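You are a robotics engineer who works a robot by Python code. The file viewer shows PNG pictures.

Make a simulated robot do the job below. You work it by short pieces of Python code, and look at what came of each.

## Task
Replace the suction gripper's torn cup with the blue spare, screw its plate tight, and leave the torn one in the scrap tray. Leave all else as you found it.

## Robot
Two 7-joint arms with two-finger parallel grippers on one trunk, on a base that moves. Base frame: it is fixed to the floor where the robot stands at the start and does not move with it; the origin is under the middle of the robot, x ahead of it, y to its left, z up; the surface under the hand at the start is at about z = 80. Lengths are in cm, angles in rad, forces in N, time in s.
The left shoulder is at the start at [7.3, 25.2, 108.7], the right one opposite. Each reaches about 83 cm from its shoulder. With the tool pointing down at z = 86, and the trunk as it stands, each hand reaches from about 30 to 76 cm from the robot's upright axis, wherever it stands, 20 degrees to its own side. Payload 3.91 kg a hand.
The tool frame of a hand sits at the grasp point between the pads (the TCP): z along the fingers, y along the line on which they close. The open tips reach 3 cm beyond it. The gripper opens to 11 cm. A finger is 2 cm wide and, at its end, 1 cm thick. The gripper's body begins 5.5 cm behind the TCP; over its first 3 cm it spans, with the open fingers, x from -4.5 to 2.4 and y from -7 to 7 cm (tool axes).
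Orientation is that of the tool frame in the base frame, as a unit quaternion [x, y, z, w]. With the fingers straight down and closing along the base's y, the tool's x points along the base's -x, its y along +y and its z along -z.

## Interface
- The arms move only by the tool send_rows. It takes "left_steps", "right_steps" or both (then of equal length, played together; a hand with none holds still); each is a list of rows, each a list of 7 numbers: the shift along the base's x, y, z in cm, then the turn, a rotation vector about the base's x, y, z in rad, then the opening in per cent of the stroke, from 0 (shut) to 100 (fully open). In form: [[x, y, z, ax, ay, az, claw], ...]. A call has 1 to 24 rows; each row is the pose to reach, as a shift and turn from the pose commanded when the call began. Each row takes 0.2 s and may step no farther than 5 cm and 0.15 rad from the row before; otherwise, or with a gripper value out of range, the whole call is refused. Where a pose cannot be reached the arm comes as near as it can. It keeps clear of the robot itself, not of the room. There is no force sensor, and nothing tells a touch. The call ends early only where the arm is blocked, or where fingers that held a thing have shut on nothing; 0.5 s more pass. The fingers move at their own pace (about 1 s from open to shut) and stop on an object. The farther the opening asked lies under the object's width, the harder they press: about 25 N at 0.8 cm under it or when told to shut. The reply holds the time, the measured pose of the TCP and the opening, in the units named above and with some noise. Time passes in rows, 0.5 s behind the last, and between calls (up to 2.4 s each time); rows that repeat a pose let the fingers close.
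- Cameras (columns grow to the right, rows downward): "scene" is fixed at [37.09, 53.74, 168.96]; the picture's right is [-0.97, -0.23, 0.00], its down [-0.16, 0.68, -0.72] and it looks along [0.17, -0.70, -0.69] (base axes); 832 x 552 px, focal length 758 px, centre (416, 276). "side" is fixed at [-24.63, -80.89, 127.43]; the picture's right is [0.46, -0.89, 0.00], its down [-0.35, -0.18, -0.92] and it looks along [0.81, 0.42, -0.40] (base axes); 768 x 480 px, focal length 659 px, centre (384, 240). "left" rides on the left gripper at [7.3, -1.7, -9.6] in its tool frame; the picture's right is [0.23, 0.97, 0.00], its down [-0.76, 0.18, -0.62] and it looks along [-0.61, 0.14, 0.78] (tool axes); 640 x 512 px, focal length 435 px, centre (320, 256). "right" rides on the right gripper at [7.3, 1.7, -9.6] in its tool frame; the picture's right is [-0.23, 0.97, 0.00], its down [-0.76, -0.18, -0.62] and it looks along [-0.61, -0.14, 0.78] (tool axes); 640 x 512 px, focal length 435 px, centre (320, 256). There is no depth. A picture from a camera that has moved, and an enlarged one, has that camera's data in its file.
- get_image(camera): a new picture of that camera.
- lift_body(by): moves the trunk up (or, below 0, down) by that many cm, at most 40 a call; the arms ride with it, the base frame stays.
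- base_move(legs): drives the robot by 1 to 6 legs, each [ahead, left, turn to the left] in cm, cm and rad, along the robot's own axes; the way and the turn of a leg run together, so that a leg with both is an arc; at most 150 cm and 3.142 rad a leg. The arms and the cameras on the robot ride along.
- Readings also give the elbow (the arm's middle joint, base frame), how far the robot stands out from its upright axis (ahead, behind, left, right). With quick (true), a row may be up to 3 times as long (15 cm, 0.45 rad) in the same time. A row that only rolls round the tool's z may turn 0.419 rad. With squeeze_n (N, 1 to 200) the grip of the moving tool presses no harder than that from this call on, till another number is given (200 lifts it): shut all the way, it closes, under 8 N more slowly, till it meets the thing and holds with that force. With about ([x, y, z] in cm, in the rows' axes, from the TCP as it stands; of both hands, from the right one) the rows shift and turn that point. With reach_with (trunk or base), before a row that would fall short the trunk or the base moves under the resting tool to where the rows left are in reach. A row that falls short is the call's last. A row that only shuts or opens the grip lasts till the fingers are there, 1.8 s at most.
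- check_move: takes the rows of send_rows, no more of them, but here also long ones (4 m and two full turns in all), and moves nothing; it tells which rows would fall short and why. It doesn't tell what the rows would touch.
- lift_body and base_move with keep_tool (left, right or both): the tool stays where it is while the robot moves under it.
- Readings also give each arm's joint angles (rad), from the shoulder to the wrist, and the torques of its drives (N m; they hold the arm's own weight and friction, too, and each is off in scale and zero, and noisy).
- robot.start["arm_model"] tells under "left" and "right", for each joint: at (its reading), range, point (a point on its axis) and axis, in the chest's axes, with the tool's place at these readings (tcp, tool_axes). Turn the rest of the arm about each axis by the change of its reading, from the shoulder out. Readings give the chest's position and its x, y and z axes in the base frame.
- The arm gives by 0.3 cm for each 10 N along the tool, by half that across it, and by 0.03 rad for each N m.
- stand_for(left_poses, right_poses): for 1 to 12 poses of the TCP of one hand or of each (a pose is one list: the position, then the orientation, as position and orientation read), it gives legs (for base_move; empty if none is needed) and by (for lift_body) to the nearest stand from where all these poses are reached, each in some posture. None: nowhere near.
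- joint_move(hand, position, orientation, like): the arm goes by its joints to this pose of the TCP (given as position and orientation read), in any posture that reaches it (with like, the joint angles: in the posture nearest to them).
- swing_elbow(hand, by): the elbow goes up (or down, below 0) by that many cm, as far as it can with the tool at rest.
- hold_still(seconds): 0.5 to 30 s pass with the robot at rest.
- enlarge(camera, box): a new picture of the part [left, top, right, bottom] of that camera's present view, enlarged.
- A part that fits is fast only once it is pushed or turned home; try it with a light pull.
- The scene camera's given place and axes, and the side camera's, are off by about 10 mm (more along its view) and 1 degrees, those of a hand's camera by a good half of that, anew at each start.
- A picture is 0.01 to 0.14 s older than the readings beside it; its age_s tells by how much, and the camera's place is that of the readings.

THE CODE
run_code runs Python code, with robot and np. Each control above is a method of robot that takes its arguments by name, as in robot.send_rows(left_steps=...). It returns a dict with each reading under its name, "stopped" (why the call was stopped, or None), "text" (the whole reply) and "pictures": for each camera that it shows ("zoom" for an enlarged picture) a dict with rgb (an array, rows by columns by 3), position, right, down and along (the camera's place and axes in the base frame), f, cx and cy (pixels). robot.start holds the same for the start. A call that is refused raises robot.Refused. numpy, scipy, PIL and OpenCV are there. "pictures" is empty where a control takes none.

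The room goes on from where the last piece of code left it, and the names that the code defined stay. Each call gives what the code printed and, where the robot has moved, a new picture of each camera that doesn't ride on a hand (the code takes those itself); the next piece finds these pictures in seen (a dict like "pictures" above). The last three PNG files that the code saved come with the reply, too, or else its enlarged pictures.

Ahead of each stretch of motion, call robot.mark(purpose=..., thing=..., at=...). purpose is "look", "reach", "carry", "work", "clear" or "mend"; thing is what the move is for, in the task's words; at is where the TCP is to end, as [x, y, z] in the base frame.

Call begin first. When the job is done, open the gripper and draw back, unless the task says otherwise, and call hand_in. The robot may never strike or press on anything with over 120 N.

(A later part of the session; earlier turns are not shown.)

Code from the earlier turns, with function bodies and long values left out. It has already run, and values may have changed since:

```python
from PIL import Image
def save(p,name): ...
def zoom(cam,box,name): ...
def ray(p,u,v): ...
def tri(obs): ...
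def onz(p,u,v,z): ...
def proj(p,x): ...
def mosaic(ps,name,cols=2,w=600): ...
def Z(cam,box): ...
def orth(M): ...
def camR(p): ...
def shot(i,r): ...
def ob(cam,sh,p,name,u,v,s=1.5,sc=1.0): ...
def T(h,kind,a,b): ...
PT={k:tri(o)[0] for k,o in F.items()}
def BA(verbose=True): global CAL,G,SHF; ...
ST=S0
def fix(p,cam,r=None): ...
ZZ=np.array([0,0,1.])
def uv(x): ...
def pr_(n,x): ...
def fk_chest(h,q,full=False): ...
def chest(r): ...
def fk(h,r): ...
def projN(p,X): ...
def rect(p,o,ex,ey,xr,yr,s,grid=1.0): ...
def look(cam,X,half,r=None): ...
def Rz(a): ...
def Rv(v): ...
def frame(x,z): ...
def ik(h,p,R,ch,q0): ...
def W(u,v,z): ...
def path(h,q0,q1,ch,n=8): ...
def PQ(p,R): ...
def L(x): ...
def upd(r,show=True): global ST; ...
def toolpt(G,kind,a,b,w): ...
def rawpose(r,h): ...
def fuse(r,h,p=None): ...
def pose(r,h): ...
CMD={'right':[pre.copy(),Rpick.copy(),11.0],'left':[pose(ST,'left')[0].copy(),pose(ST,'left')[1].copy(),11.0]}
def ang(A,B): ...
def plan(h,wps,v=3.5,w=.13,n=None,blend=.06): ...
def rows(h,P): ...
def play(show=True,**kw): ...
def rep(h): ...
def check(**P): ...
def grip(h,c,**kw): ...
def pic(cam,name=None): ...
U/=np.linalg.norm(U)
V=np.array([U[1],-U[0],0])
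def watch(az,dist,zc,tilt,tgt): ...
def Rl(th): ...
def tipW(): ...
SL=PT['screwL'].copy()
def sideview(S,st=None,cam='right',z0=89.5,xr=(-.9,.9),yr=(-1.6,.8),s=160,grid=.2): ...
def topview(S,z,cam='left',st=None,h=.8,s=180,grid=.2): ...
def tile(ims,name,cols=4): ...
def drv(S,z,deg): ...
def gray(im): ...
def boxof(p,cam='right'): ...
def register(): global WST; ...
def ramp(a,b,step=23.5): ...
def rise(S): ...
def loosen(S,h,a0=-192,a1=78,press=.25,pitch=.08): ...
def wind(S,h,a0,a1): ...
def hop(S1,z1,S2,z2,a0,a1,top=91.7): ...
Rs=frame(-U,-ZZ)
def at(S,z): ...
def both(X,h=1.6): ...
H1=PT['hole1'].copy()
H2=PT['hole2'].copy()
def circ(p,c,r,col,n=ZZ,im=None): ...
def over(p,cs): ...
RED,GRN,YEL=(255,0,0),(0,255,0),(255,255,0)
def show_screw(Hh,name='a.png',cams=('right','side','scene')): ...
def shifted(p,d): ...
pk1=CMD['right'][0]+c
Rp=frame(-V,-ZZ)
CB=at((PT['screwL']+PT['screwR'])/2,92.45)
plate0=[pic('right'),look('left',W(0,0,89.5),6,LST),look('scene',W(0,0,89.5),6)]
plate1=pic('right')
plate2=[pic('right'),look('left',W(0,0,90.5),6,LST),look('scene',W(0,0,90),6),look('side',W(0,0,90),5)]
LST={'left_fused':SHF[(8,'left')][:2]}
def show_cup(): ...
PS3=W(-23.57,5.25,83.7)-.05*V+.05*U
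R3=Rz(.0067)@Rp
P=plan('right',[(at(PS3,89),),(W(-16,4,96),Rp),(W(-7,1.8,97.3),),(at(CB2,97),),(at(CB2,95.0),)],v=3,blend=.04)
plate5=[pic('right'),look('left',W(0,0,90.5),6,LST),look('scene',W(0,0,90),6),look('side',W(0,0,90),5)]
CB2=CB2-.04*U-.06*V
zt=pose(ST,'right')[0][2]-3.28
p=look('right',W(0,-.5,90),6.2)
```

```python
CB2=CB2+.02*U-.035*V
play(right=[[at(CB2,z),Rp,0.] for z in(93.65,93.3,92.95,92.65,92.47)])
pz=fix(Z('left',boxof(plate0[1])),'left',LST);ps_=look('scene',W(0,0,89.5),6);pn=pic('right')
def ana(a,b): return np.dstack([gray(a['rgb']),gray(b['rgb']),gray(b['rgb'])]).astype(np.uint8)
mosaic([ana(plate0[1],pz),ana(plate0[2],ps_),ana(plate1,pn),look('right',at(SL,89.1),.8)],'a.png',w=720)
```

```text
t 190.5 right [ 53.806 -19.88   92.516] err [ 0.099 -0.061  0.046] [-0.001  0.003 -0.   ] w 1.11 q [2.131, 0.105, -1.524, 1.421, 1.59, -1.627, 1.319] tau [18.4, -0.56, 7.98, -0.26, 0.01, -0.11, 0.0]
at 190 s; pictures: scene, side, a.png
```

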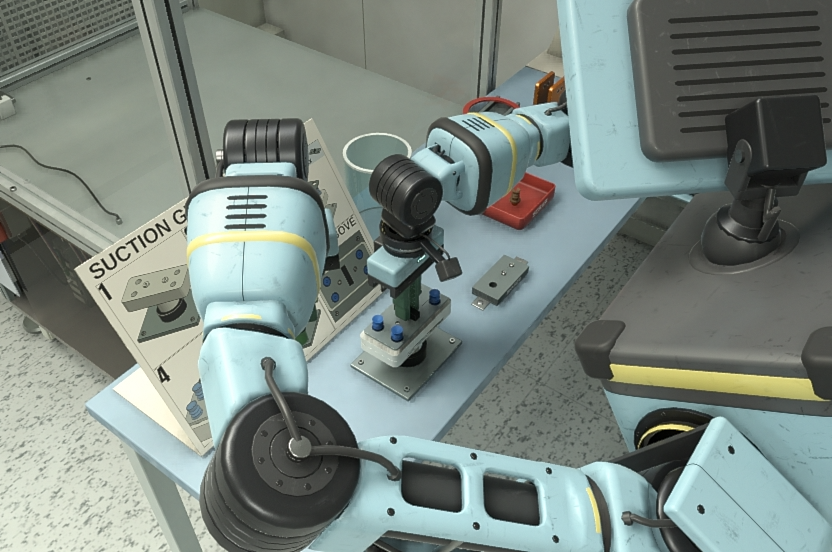

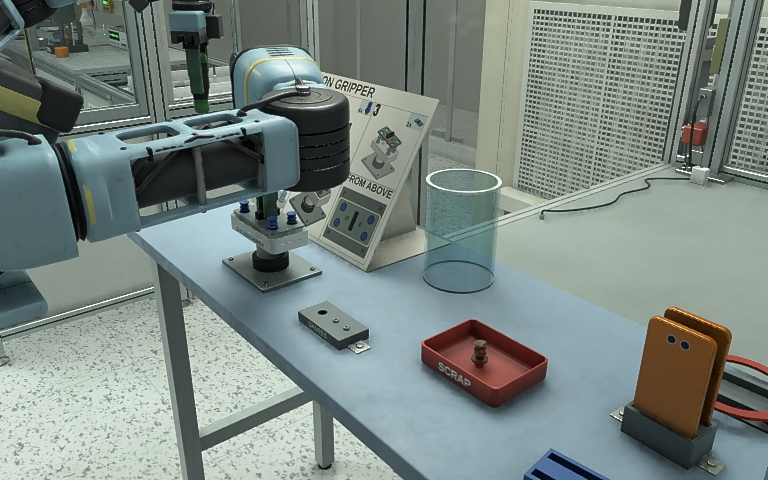

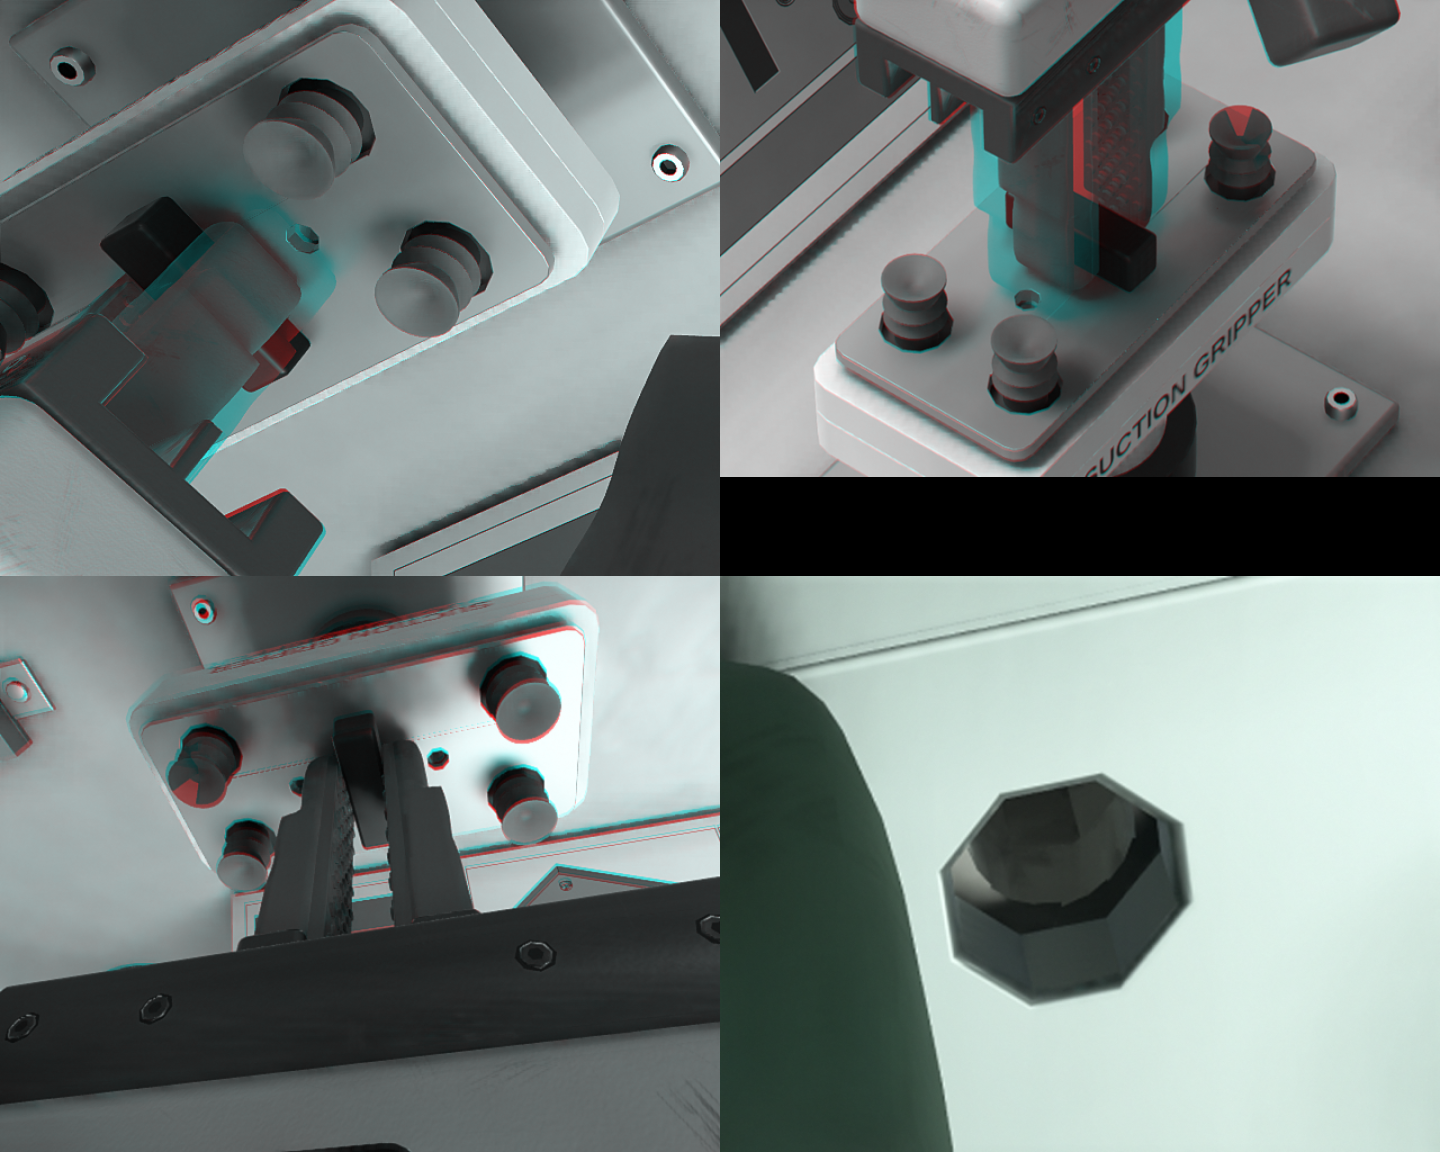

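```python
play(right=[[at(CB2,92.33),Rp,0.],[at(CB2,92.33),Rp,2.6]])
pz=fix(Z('left',boxof(plate0[1])),'left',LST);ps_=look('scene',W(0,0,89.5),6)
g1=at(pk1,84.58)
robot.mark(purpose='reach',thing='plate screw',at=L(g1))
P=plan('right',[(at(CB2,96.8),),(W(-10,-1.3,96.5),Rz(-1)@Rs),(at(g1,89),Rs,2.2),(at(g1,85.2),)],v=3,w=.145,blend=.04)+[[at(g1,84.8),Rs,2.0],[g1,Rs,2.0]]
play(right=P)
p=look('right',H1+.4*ZZ,1.5);hp,hR=pose(ST,'right')
mosaic([ana(plate0[1],pz),ana(plate0[2],ps_),over(p,[(at(hp,81.935),.36,RED)]),look('scene',H1+.5*ZZ,2.5)],'a.png',w=640)
```

```text
t 191.1 right [ 53.863 -19.894  92.374] err [ 0.156 -0.075  0.044] [-0.001  0.003 -0.   ] w 2.65 q [2.128, 0.105, -1.524, 1.421, 1.587, -1.625, 1.319] tau [18.16, -0.2, 8.17, -0.02, -0.03, -0.02, 0.0]
t 195.0 right [ 41.986 -39.673  84.587] err [ 0.108 -0.172  0.007] [-0.001 -0.002 -0.   ] w 2.04 q [1.965, 0.775, -1.55, 1.918, 1.449, -1.531, -0.424] tau [14.69, -0.42, 7.95, 0.51, -0.07, 0.09, 0.04]
at 195 s; pictures: scene, side, a.png
```

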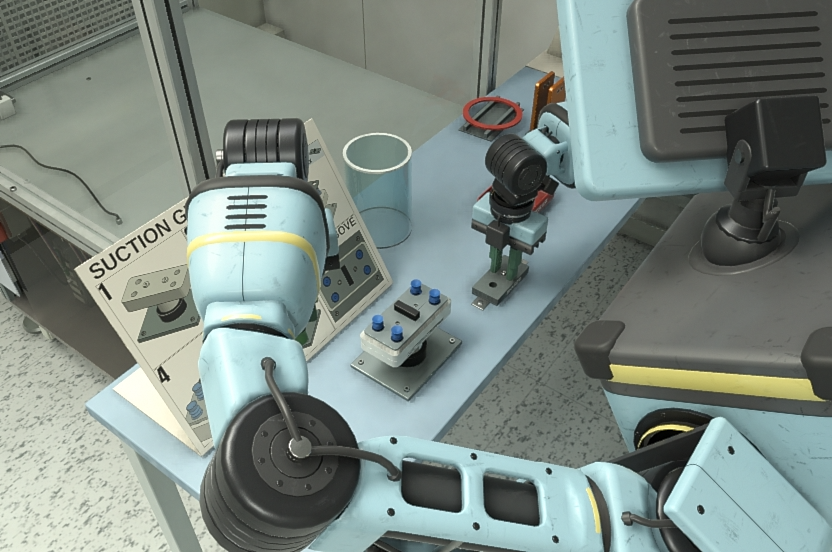

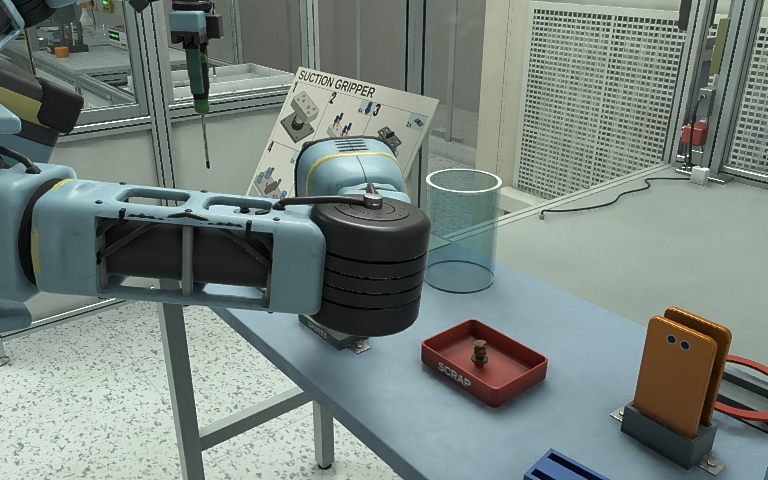

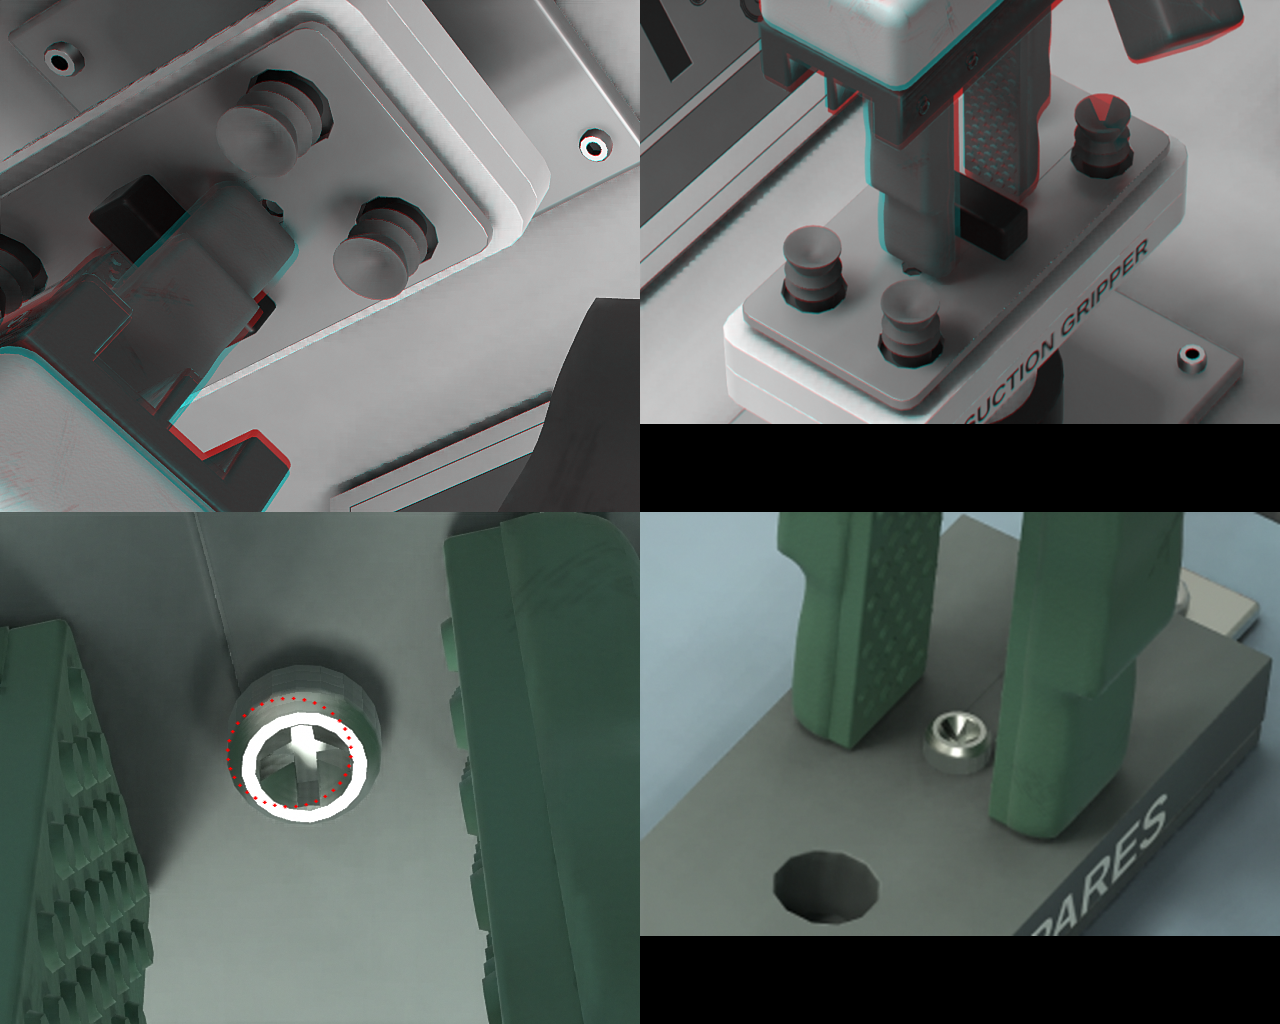

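```python
c=onz(p,305,255,81.935)-at(hp,81.935);print(c@U,c@V)
g1c=g1+c
play(right=[[g1c,Rs,1.6],[g1c,Rs,0.]],squeeze_n=10);assert .7<ST['right_gripper_width']<1
i0=look('right',H1+.4*ZZ,1.5)
HL=at(PT['bossL'],89.19);HR=at(PT['bossR'],89.19)
stip=np.array([0,0,4.04]);stop_=np.array([0,0,2.64])
DR=np.array([.11,-.08,0])
tgt=at(HL,89.19+.45)-Rs@stip-DR
robot.mark(purpose='carry',thing='plate screw',at=L(at(tgt,92.55)))
P=[[g1c+z*ZZ,Rs,0.] for z in(.3,.8,1.6)];c0_=CMD['right'];CMD['right']=P[-1]
P+=plan('right',[(at(g1c,90),),(W(-11,-1.5,97),),(at(tgt,97),),(tgt,)],v=3,blend=.04);CMD['right']=c0_
play(right=P)
ps=show_screw(HL,cams=('right','left','scene','side'))
```

```text
0.10862855635175067 -0.06973572020462904
t 196.1 right [ 41.935 -39.383  84.599] err [ 0.077 -0.01   0.019] [-0.002 -0.     0.001] w 0.83 q [1.963, 0.771, -1.55, 1.922, 1.447, -1.532, -0.419] tau [15.63, 0.1, 8.08, 0.54, 0.05, -0.07, -0.04]
t 200.0 right [ 54.719 -17.808  93.673] err [ 0.075 -0.073 -0.007] [-0.002 -0.     0.001] w 0.82 q [2.14, 0.035, -1.496, 1.349, 1.587, -1.653, -0.255] tau [17.89, 0.34, 8.17, 0.04, -0.05, -0.02, 0.02]
tip [ 2.217 -0.019 89.633] hole [ 2.23   0.011 89.19 ]
at 200 s; pictures: scene, side, a.png
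```

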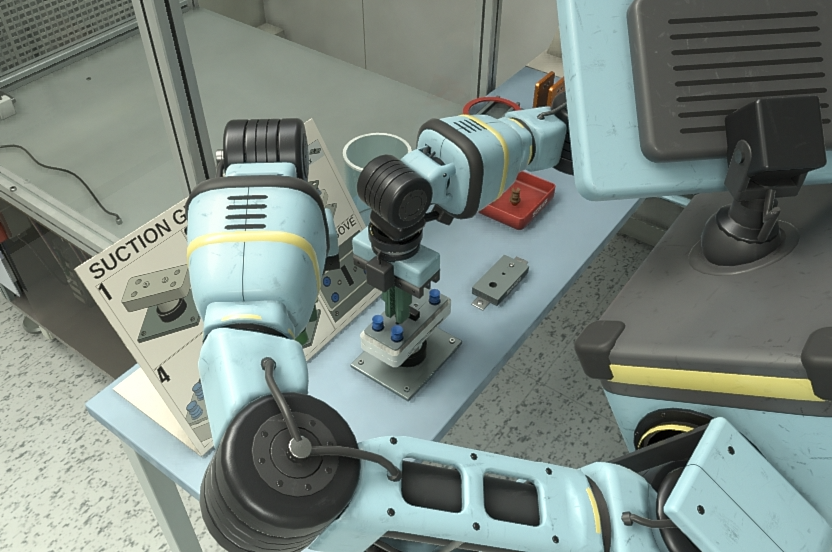

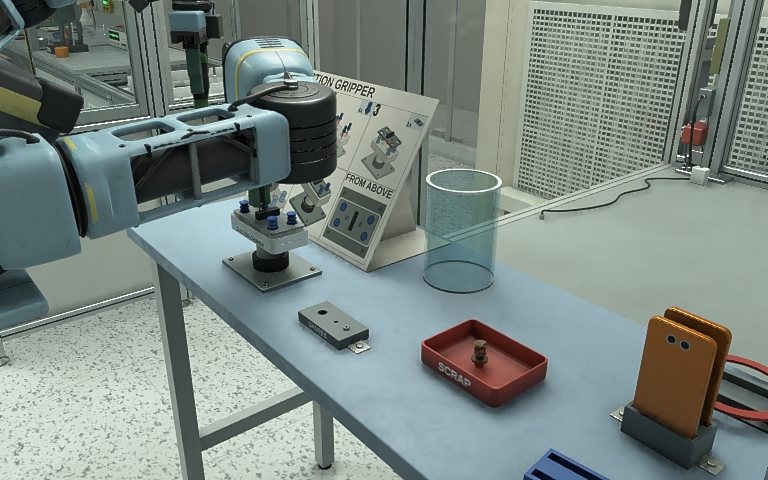

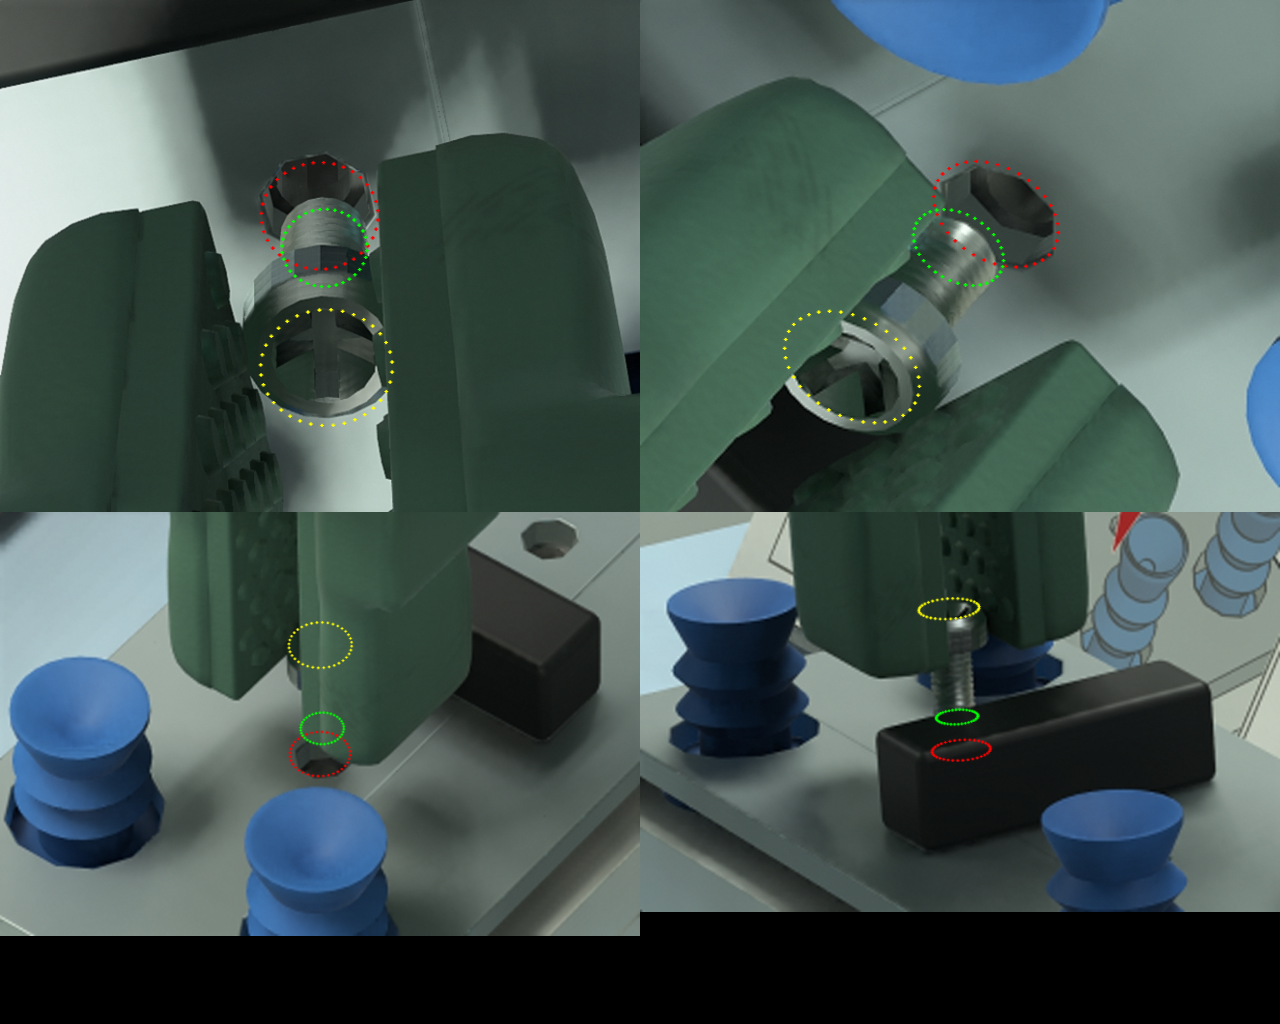

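```python
def rel(ps,Hh,hr,hl,pts):
    a=shifted(ps[0],Hh-onz(ps[0],*hr,Hh[2]));b=shifted(ps[1],Hh-onz(ps[1],*hl,Hh[2]));out=[]
    for x,y in pts:
        X,e=tri([(a,*x),(b,*y)]);print(uv(X)-uv(Hh),e);out.append(X)
    return out
top,tp=rel(ps,HL,(318.5,206.5),(356,217),[((325,357),(209,376)),((323,236),(315,254))])
c=HL-(top+tp)/2;ins=CMD['right'][0]+at(c,0);zend=CMD['right'][0][2]-(top[2]-89.89)-.04;print(c,zend)
play(right=[[at(ins,z),Rs,0.] for z in np.linspace(CMD['right'][0][2]-.1,zend,7)])
insL=ins
ps=show_screw(HL,cams=('right','left'))
```

```text
[-0.031 -0.026  1.873] [0.01, 0.01]
[-0.035 -0.028  0.462] [0.0, 0.0]
[ 0.038  0.019 -1.167] 92.46744494838129
t 201.6 right [ 54.768 -17.77   92.609] err [ 0.086 -0.054  0.141] [-0.001 -0.002  0.001] w 0.83 q [2.122, 0.035, -1.504, 1.351, 1.569, -1.639, -0.255] tau [16.89, -0.5, 7.3, -0.15, 0.04, -0.17, -0.04]
tip [ 2.277  0.015 88.569] hole [ 2.23   0.011 89.19 ]
at 202 s; pictures: scene, side, a.png
```

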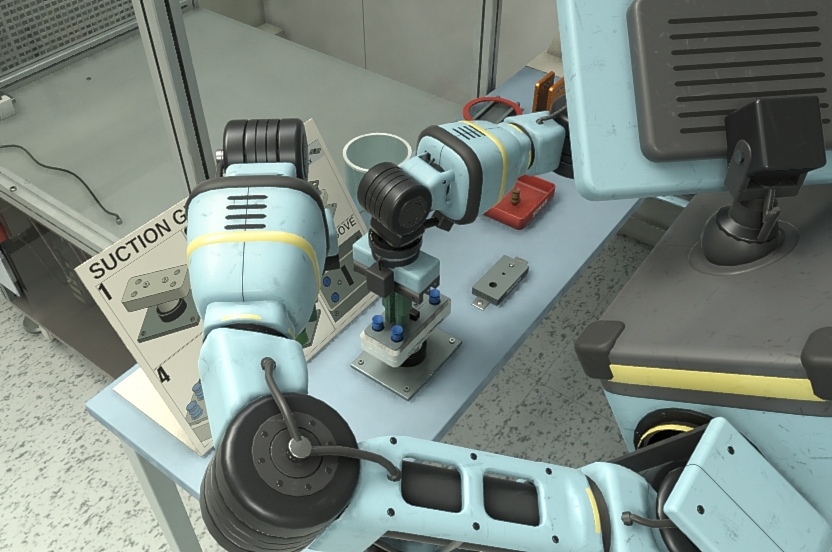

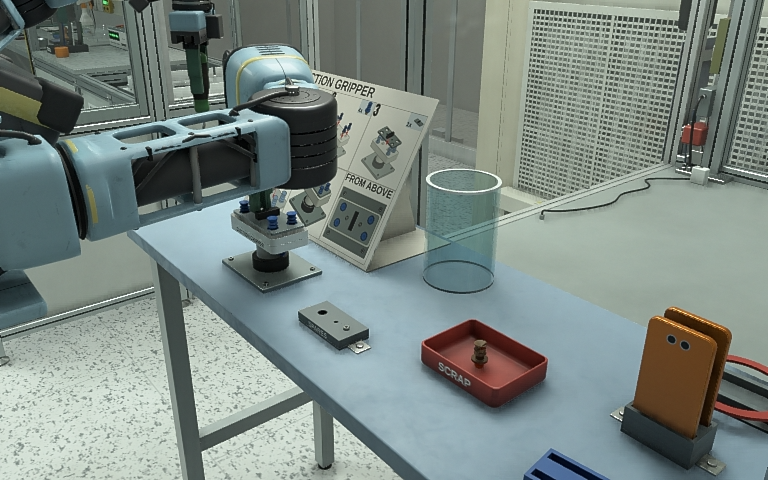

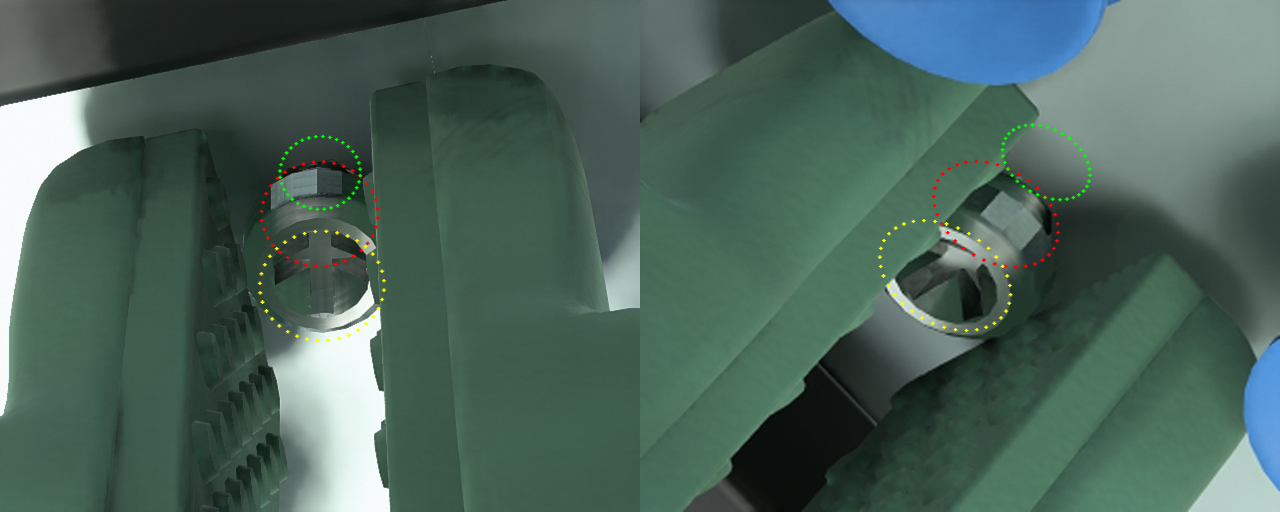

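```python
robot.mark(purpose='clear',thing='plate screw',at=L(at(ins,96)))
play(right=[[at(ins,zend+.05),Rs,2.0]])
ps=[look('right',HL+.5*ZZ,1.2),look('left',HL+.5*ZZ,1.2,LST),look('scene',HL+.5*ZZ,1.2)]
mosaic([over(p,[(at(HL,89.89),.36,RED)]) for p in ps],'a.png',w=640)
```

```text
t 202.2 right [ 54.791 -17.758  92.55 ] err [ 0.109 -0.042  0.032] [-0.001 -0.002  0.002] w 2.01 q [2.121, 0.035, -1.504, 1.351, 1.569, -1.637, -0.255] tau [18.86, -0.25, 8.16, 0.04, 0.05, -0.15, -0.01]
at 202 s; pictures: scene, side, a.png
```

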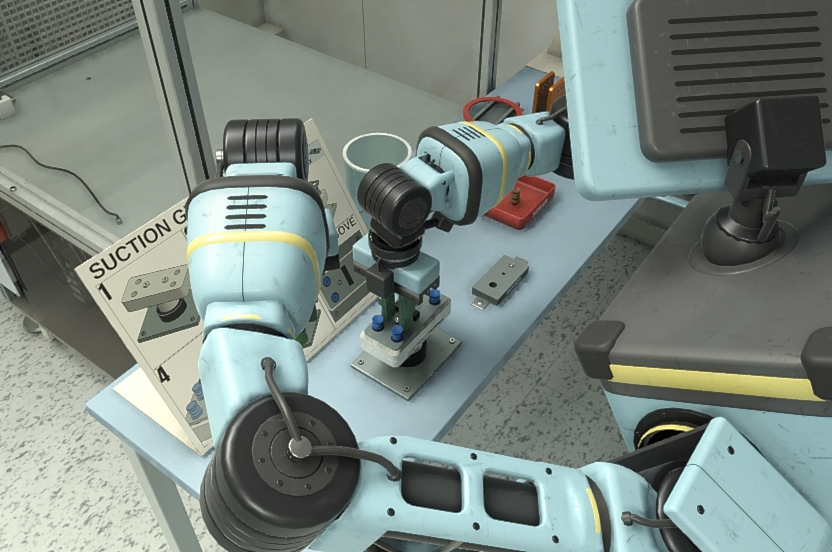

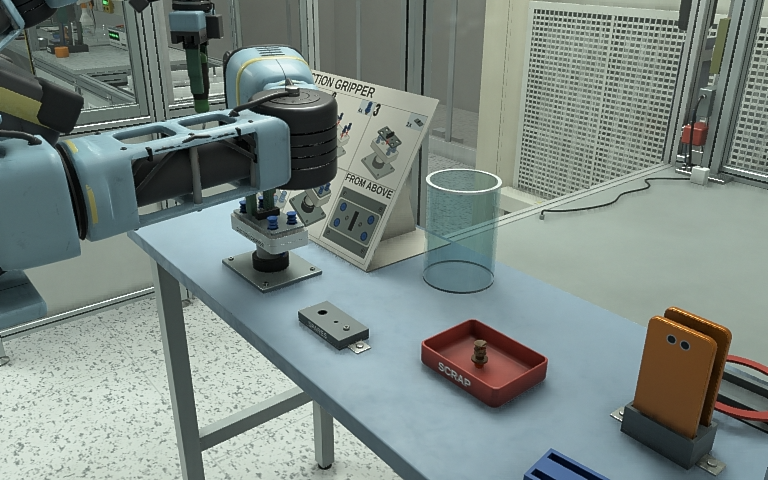

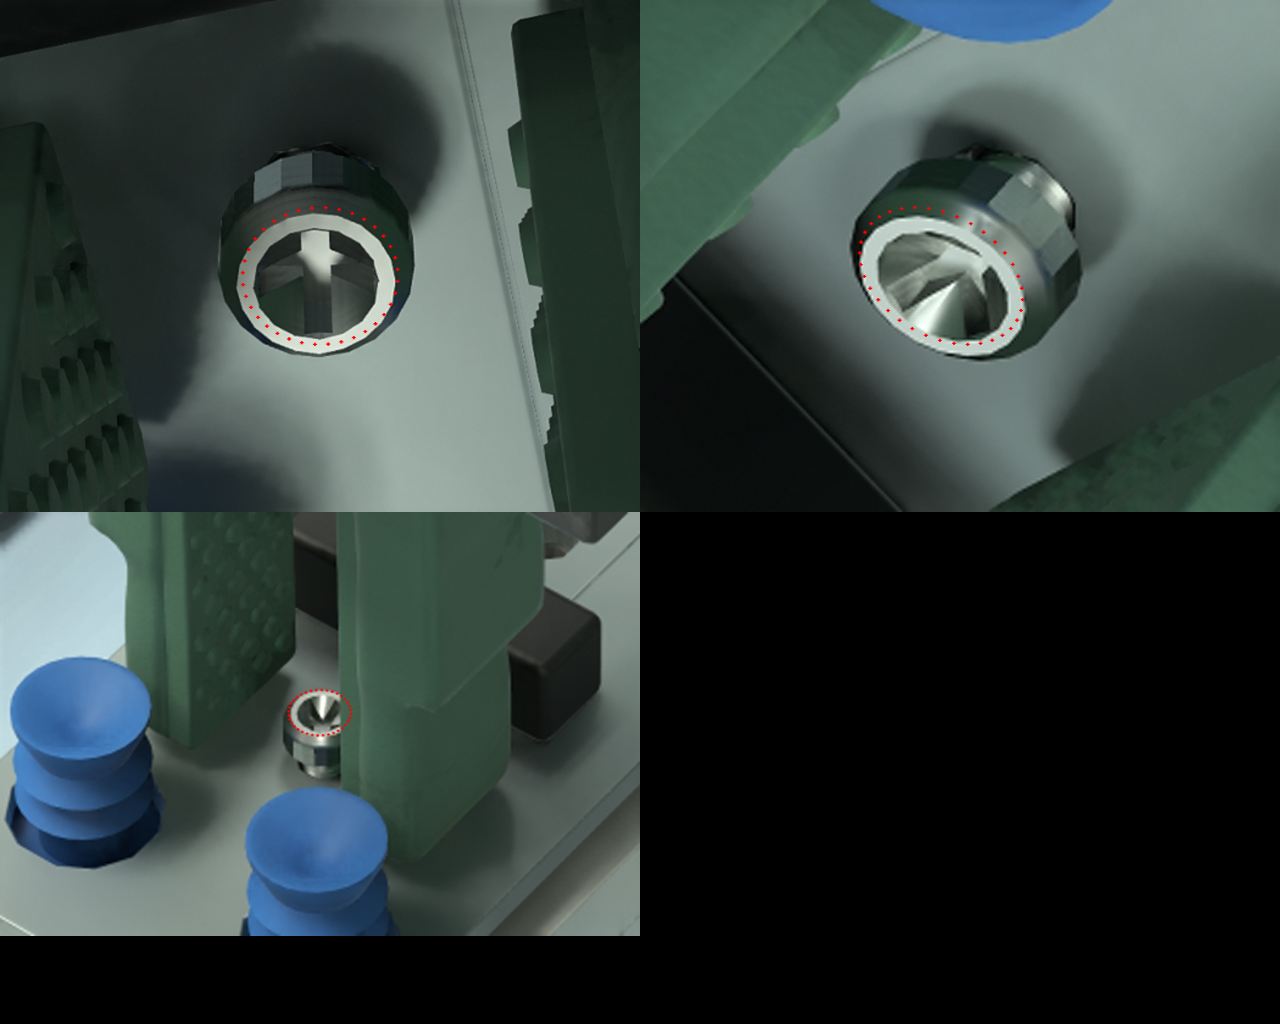

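```python
g2=g1c+at(H2-H1,0)
robot.mark(purpose='reach',thing='plate screw',at=L(g2))
P=plan('right',[(at(ins,96.8),Rs,2.2),(W(-11,-1.5,96.8),),(at(g2,89),),(at(g2,85.2),)],v=3,blend=.04)+[[at(g2,84.8),Rs,2.0],[g2,Rs,2.0]]
play(right=P)
p=look('right',H2+.4*ZZ,1.5);hp,hR=pose(ST,'right')
mosaic([over(p,[(at(hp,81.935),.36,RED)]),look('scene',H2+.5*ZZ,2.5)],'a.png',w=640)
```

```text
t 205.9 right [ 40.95  -41.673  84.605] err [ 0.102 -0.012  0.025] [-0.002 -0.003  0.001] w 2.01 q [1.955, 0.838, -1.534, 1.936, 1.447, -1.534, -0.473] tau [14.99, 1.04, 7.78, 1.09, 0.03, -0.11, 0.02]
at 206 s; pictures: scene, side, a.png
```

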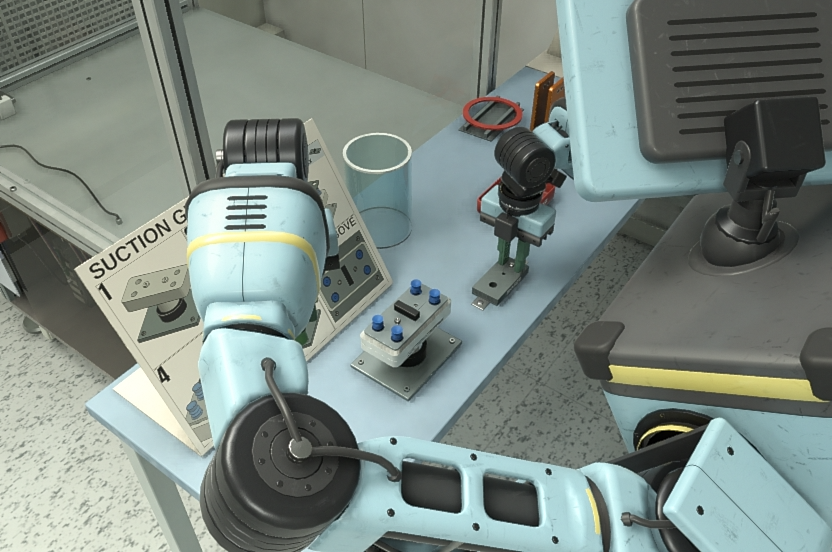

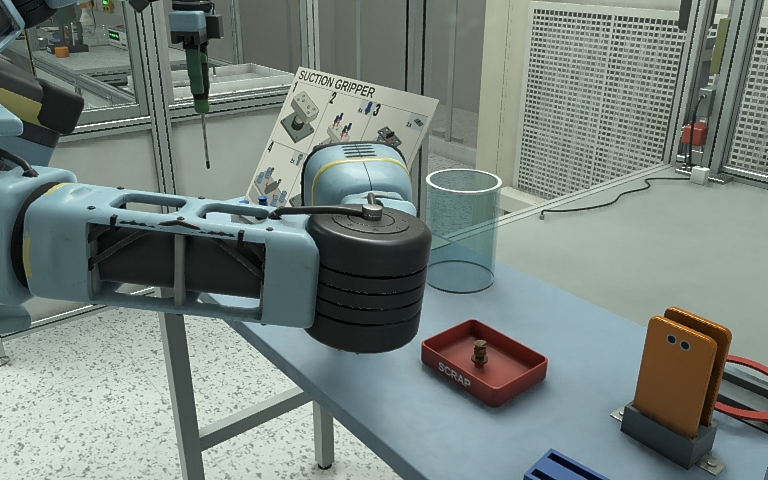

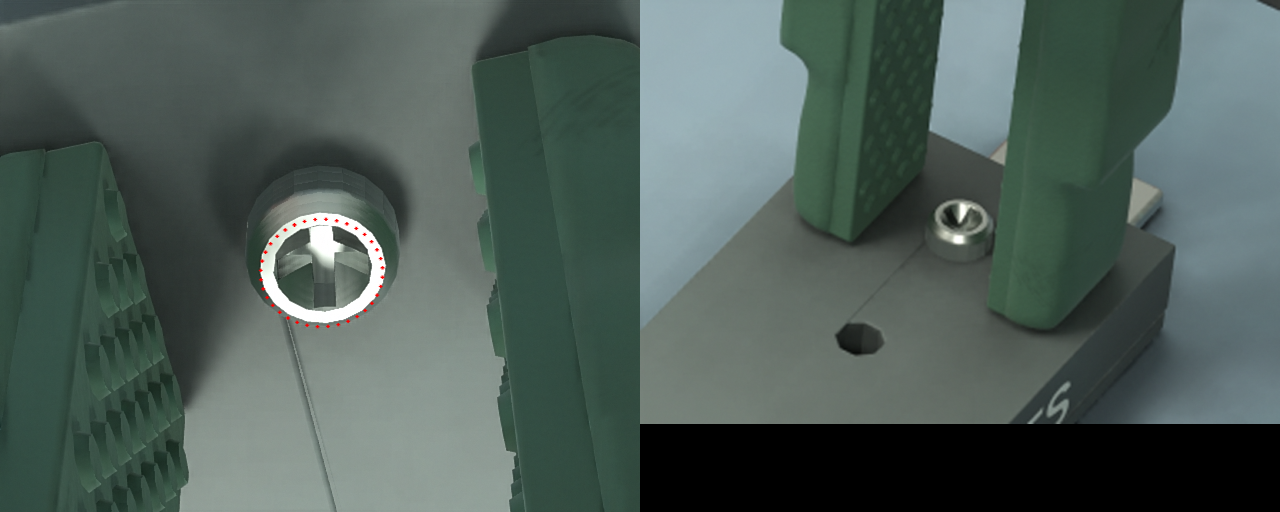

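```python
grip('right',0,squeeze_n=10);assert .7<ST['right_gripper_width']<1
stip=np.array([.05,0,4.04]);stop_=np.array([.05,0,2.64])
tgt=at(insL+HR-HL,93.68)-.02*U
robot.mark(purpose='carry',thing='plate screw',at=L(at(tgt,92.55)))
P=[[g2+z*ZZ,Rs,0.] for z in(.3,.8,1.6)];c0_=CMD['right'];CMD['right']=P[-1]
P+=plan('right',[(at(g2,90),),(W(-12,-1.3,97),),(at(tgt,97),),(tgt,)],v=3,blend=.04);CMD['right']=c0_
play(right=P)
ps=show_screw(HR,cams=('right','left','scene','side'))
```

```text
t 206.8 right [ 40.944 -41.677  84.605] err [ 0.095 -0.015  0.025] [-0.002 -0.003  0.001] w 0.81 q [1.955, 0.838, -1.534, 1.936, 1.447, -1.534, -0.473] tau [15.29, 0.06, 8.27, 0.96, 0.02, -0.09, -0.02]
t 210.4 right [ 52.969 -21.833  93.711] err [ 0.064 -0.068  0.031] [-0.002 -0.001  0.001] w 0.8 q [2.135, 0.166, -1.487, 1.478, 1.588, -1.662, -0.257] tau [18.17, 0.27, 8.09, 0.11, -0.1, 0.03, -0.01]
tip [-2.221  0.004 89.671] hole [-2.171  0.016 89.19 ]
at 210 s; pictures: scene, side, a.png
```

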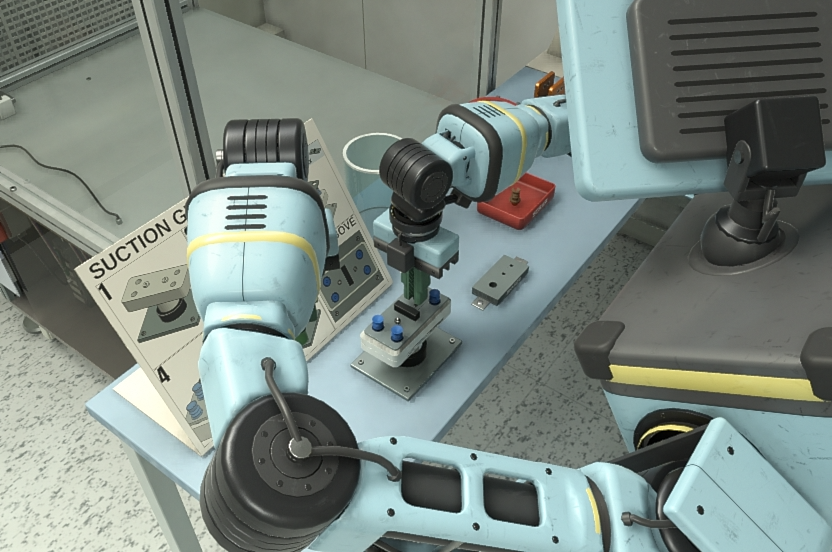

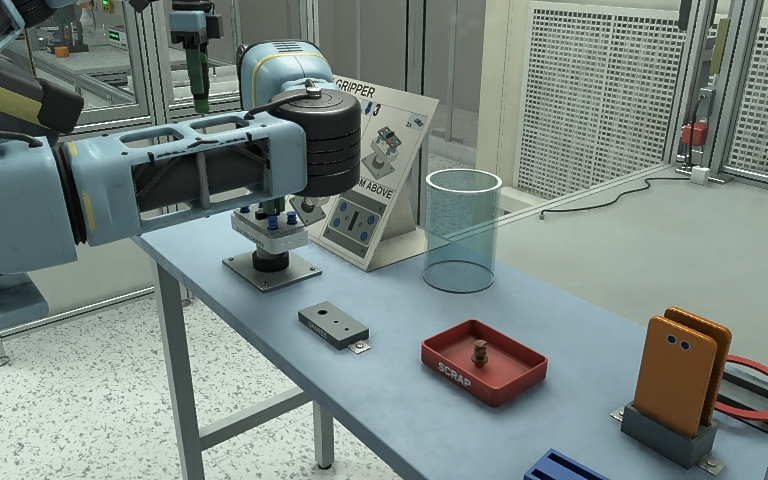

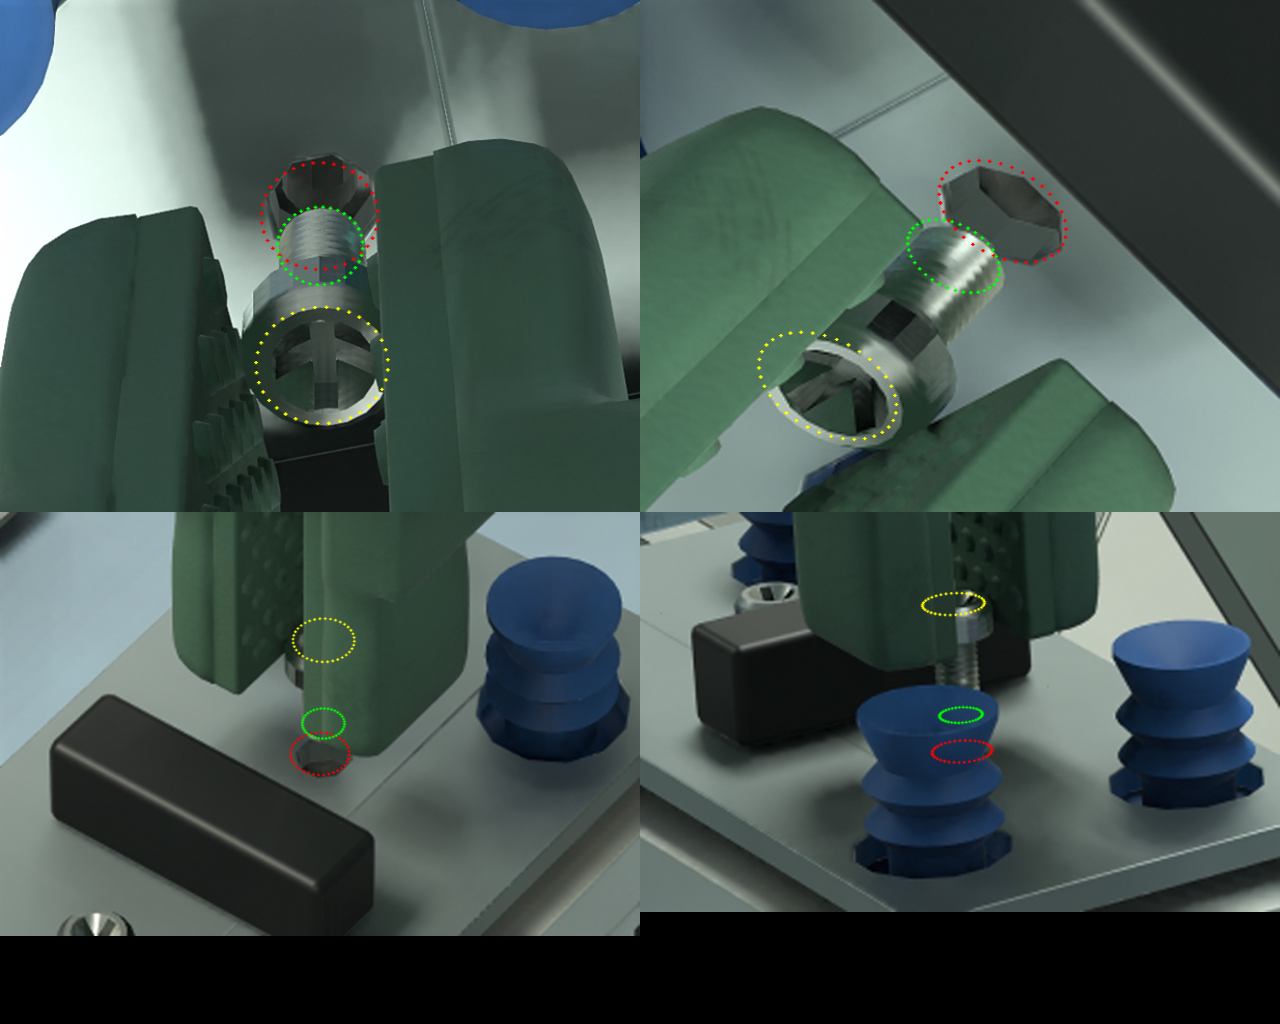

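```python
top,tp=rel(ps,HR,(322,206.5),(362.5,215),[((324,365),(192,392)),((322.5,246),(317,262))])
c=HR-(top+tp)/2;ins=CMD['right'][0]+at(c,0);zend=CMD['right'][0][2]-(top[2]-89.9)-.02;print(c,zend)
play(right=[[at(ins,z),Rs,0.] for z in np.linspace(CMD['right'][0][2]-.1,zend,7)])
i0=look('left',HR+.5*ZZ,1.2,LST)
assert pose(ST,'right')[0][2]-zend<.25
robot.mark(purpose='clear',thing='plate screw',at=L(at(ins,96)))
play(right=[[at(ins,zend+.05),Rs,2.0]])
ps=[look('right',HR+.5*ZZ,1.2),look('left',HR+.5*ZZ,1.2,LST),i0,look('right',HL+.5*ZZ,1.2)]
mosaic([over(p,[(at(HR,89.89),.36,RED),(at(HL,89.89),.36,RED)]) for p in ps],'a.png',w=560)
tile([topview(HR,89.9,'right',s=300),topview(HL,89.9,'right',s=300)],'b.png')
```

```text
[-0.008 -0.001  1.913] [0.0, 0.0]
[-0.007 -0.001  0.522] [0.0, 0.0]
[ 0.004  0.006 -1.217] 92.45728759901291
t 212.1 right [ 52.973 -21.815  92.523] err [ 0.064 -0.057  0.066] [-0.002 -0.004  0.001] w 0.81 q [2.115, 0.168, -1.496, 1.482, 1.569, -1.646, -0.255] tau [17.19, -0.65, 7.41, -0.07, 0.08, -0.12, -0.03]
t 212.9 right [ 52.923 -21.823  92.504] err [ 0.014 -0.065 -0.003] [-0.002 -0.003  0.002] w 2.02 q [2.114, 0.169, -1.496, 1.489, 1.569, -1.646, -0.251] tau [18.83, 0.05, 8.4, 0.15, 0.02, -0.1, 0.0]
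at 213 s; pictures: scene, side, a.png, b.png
```

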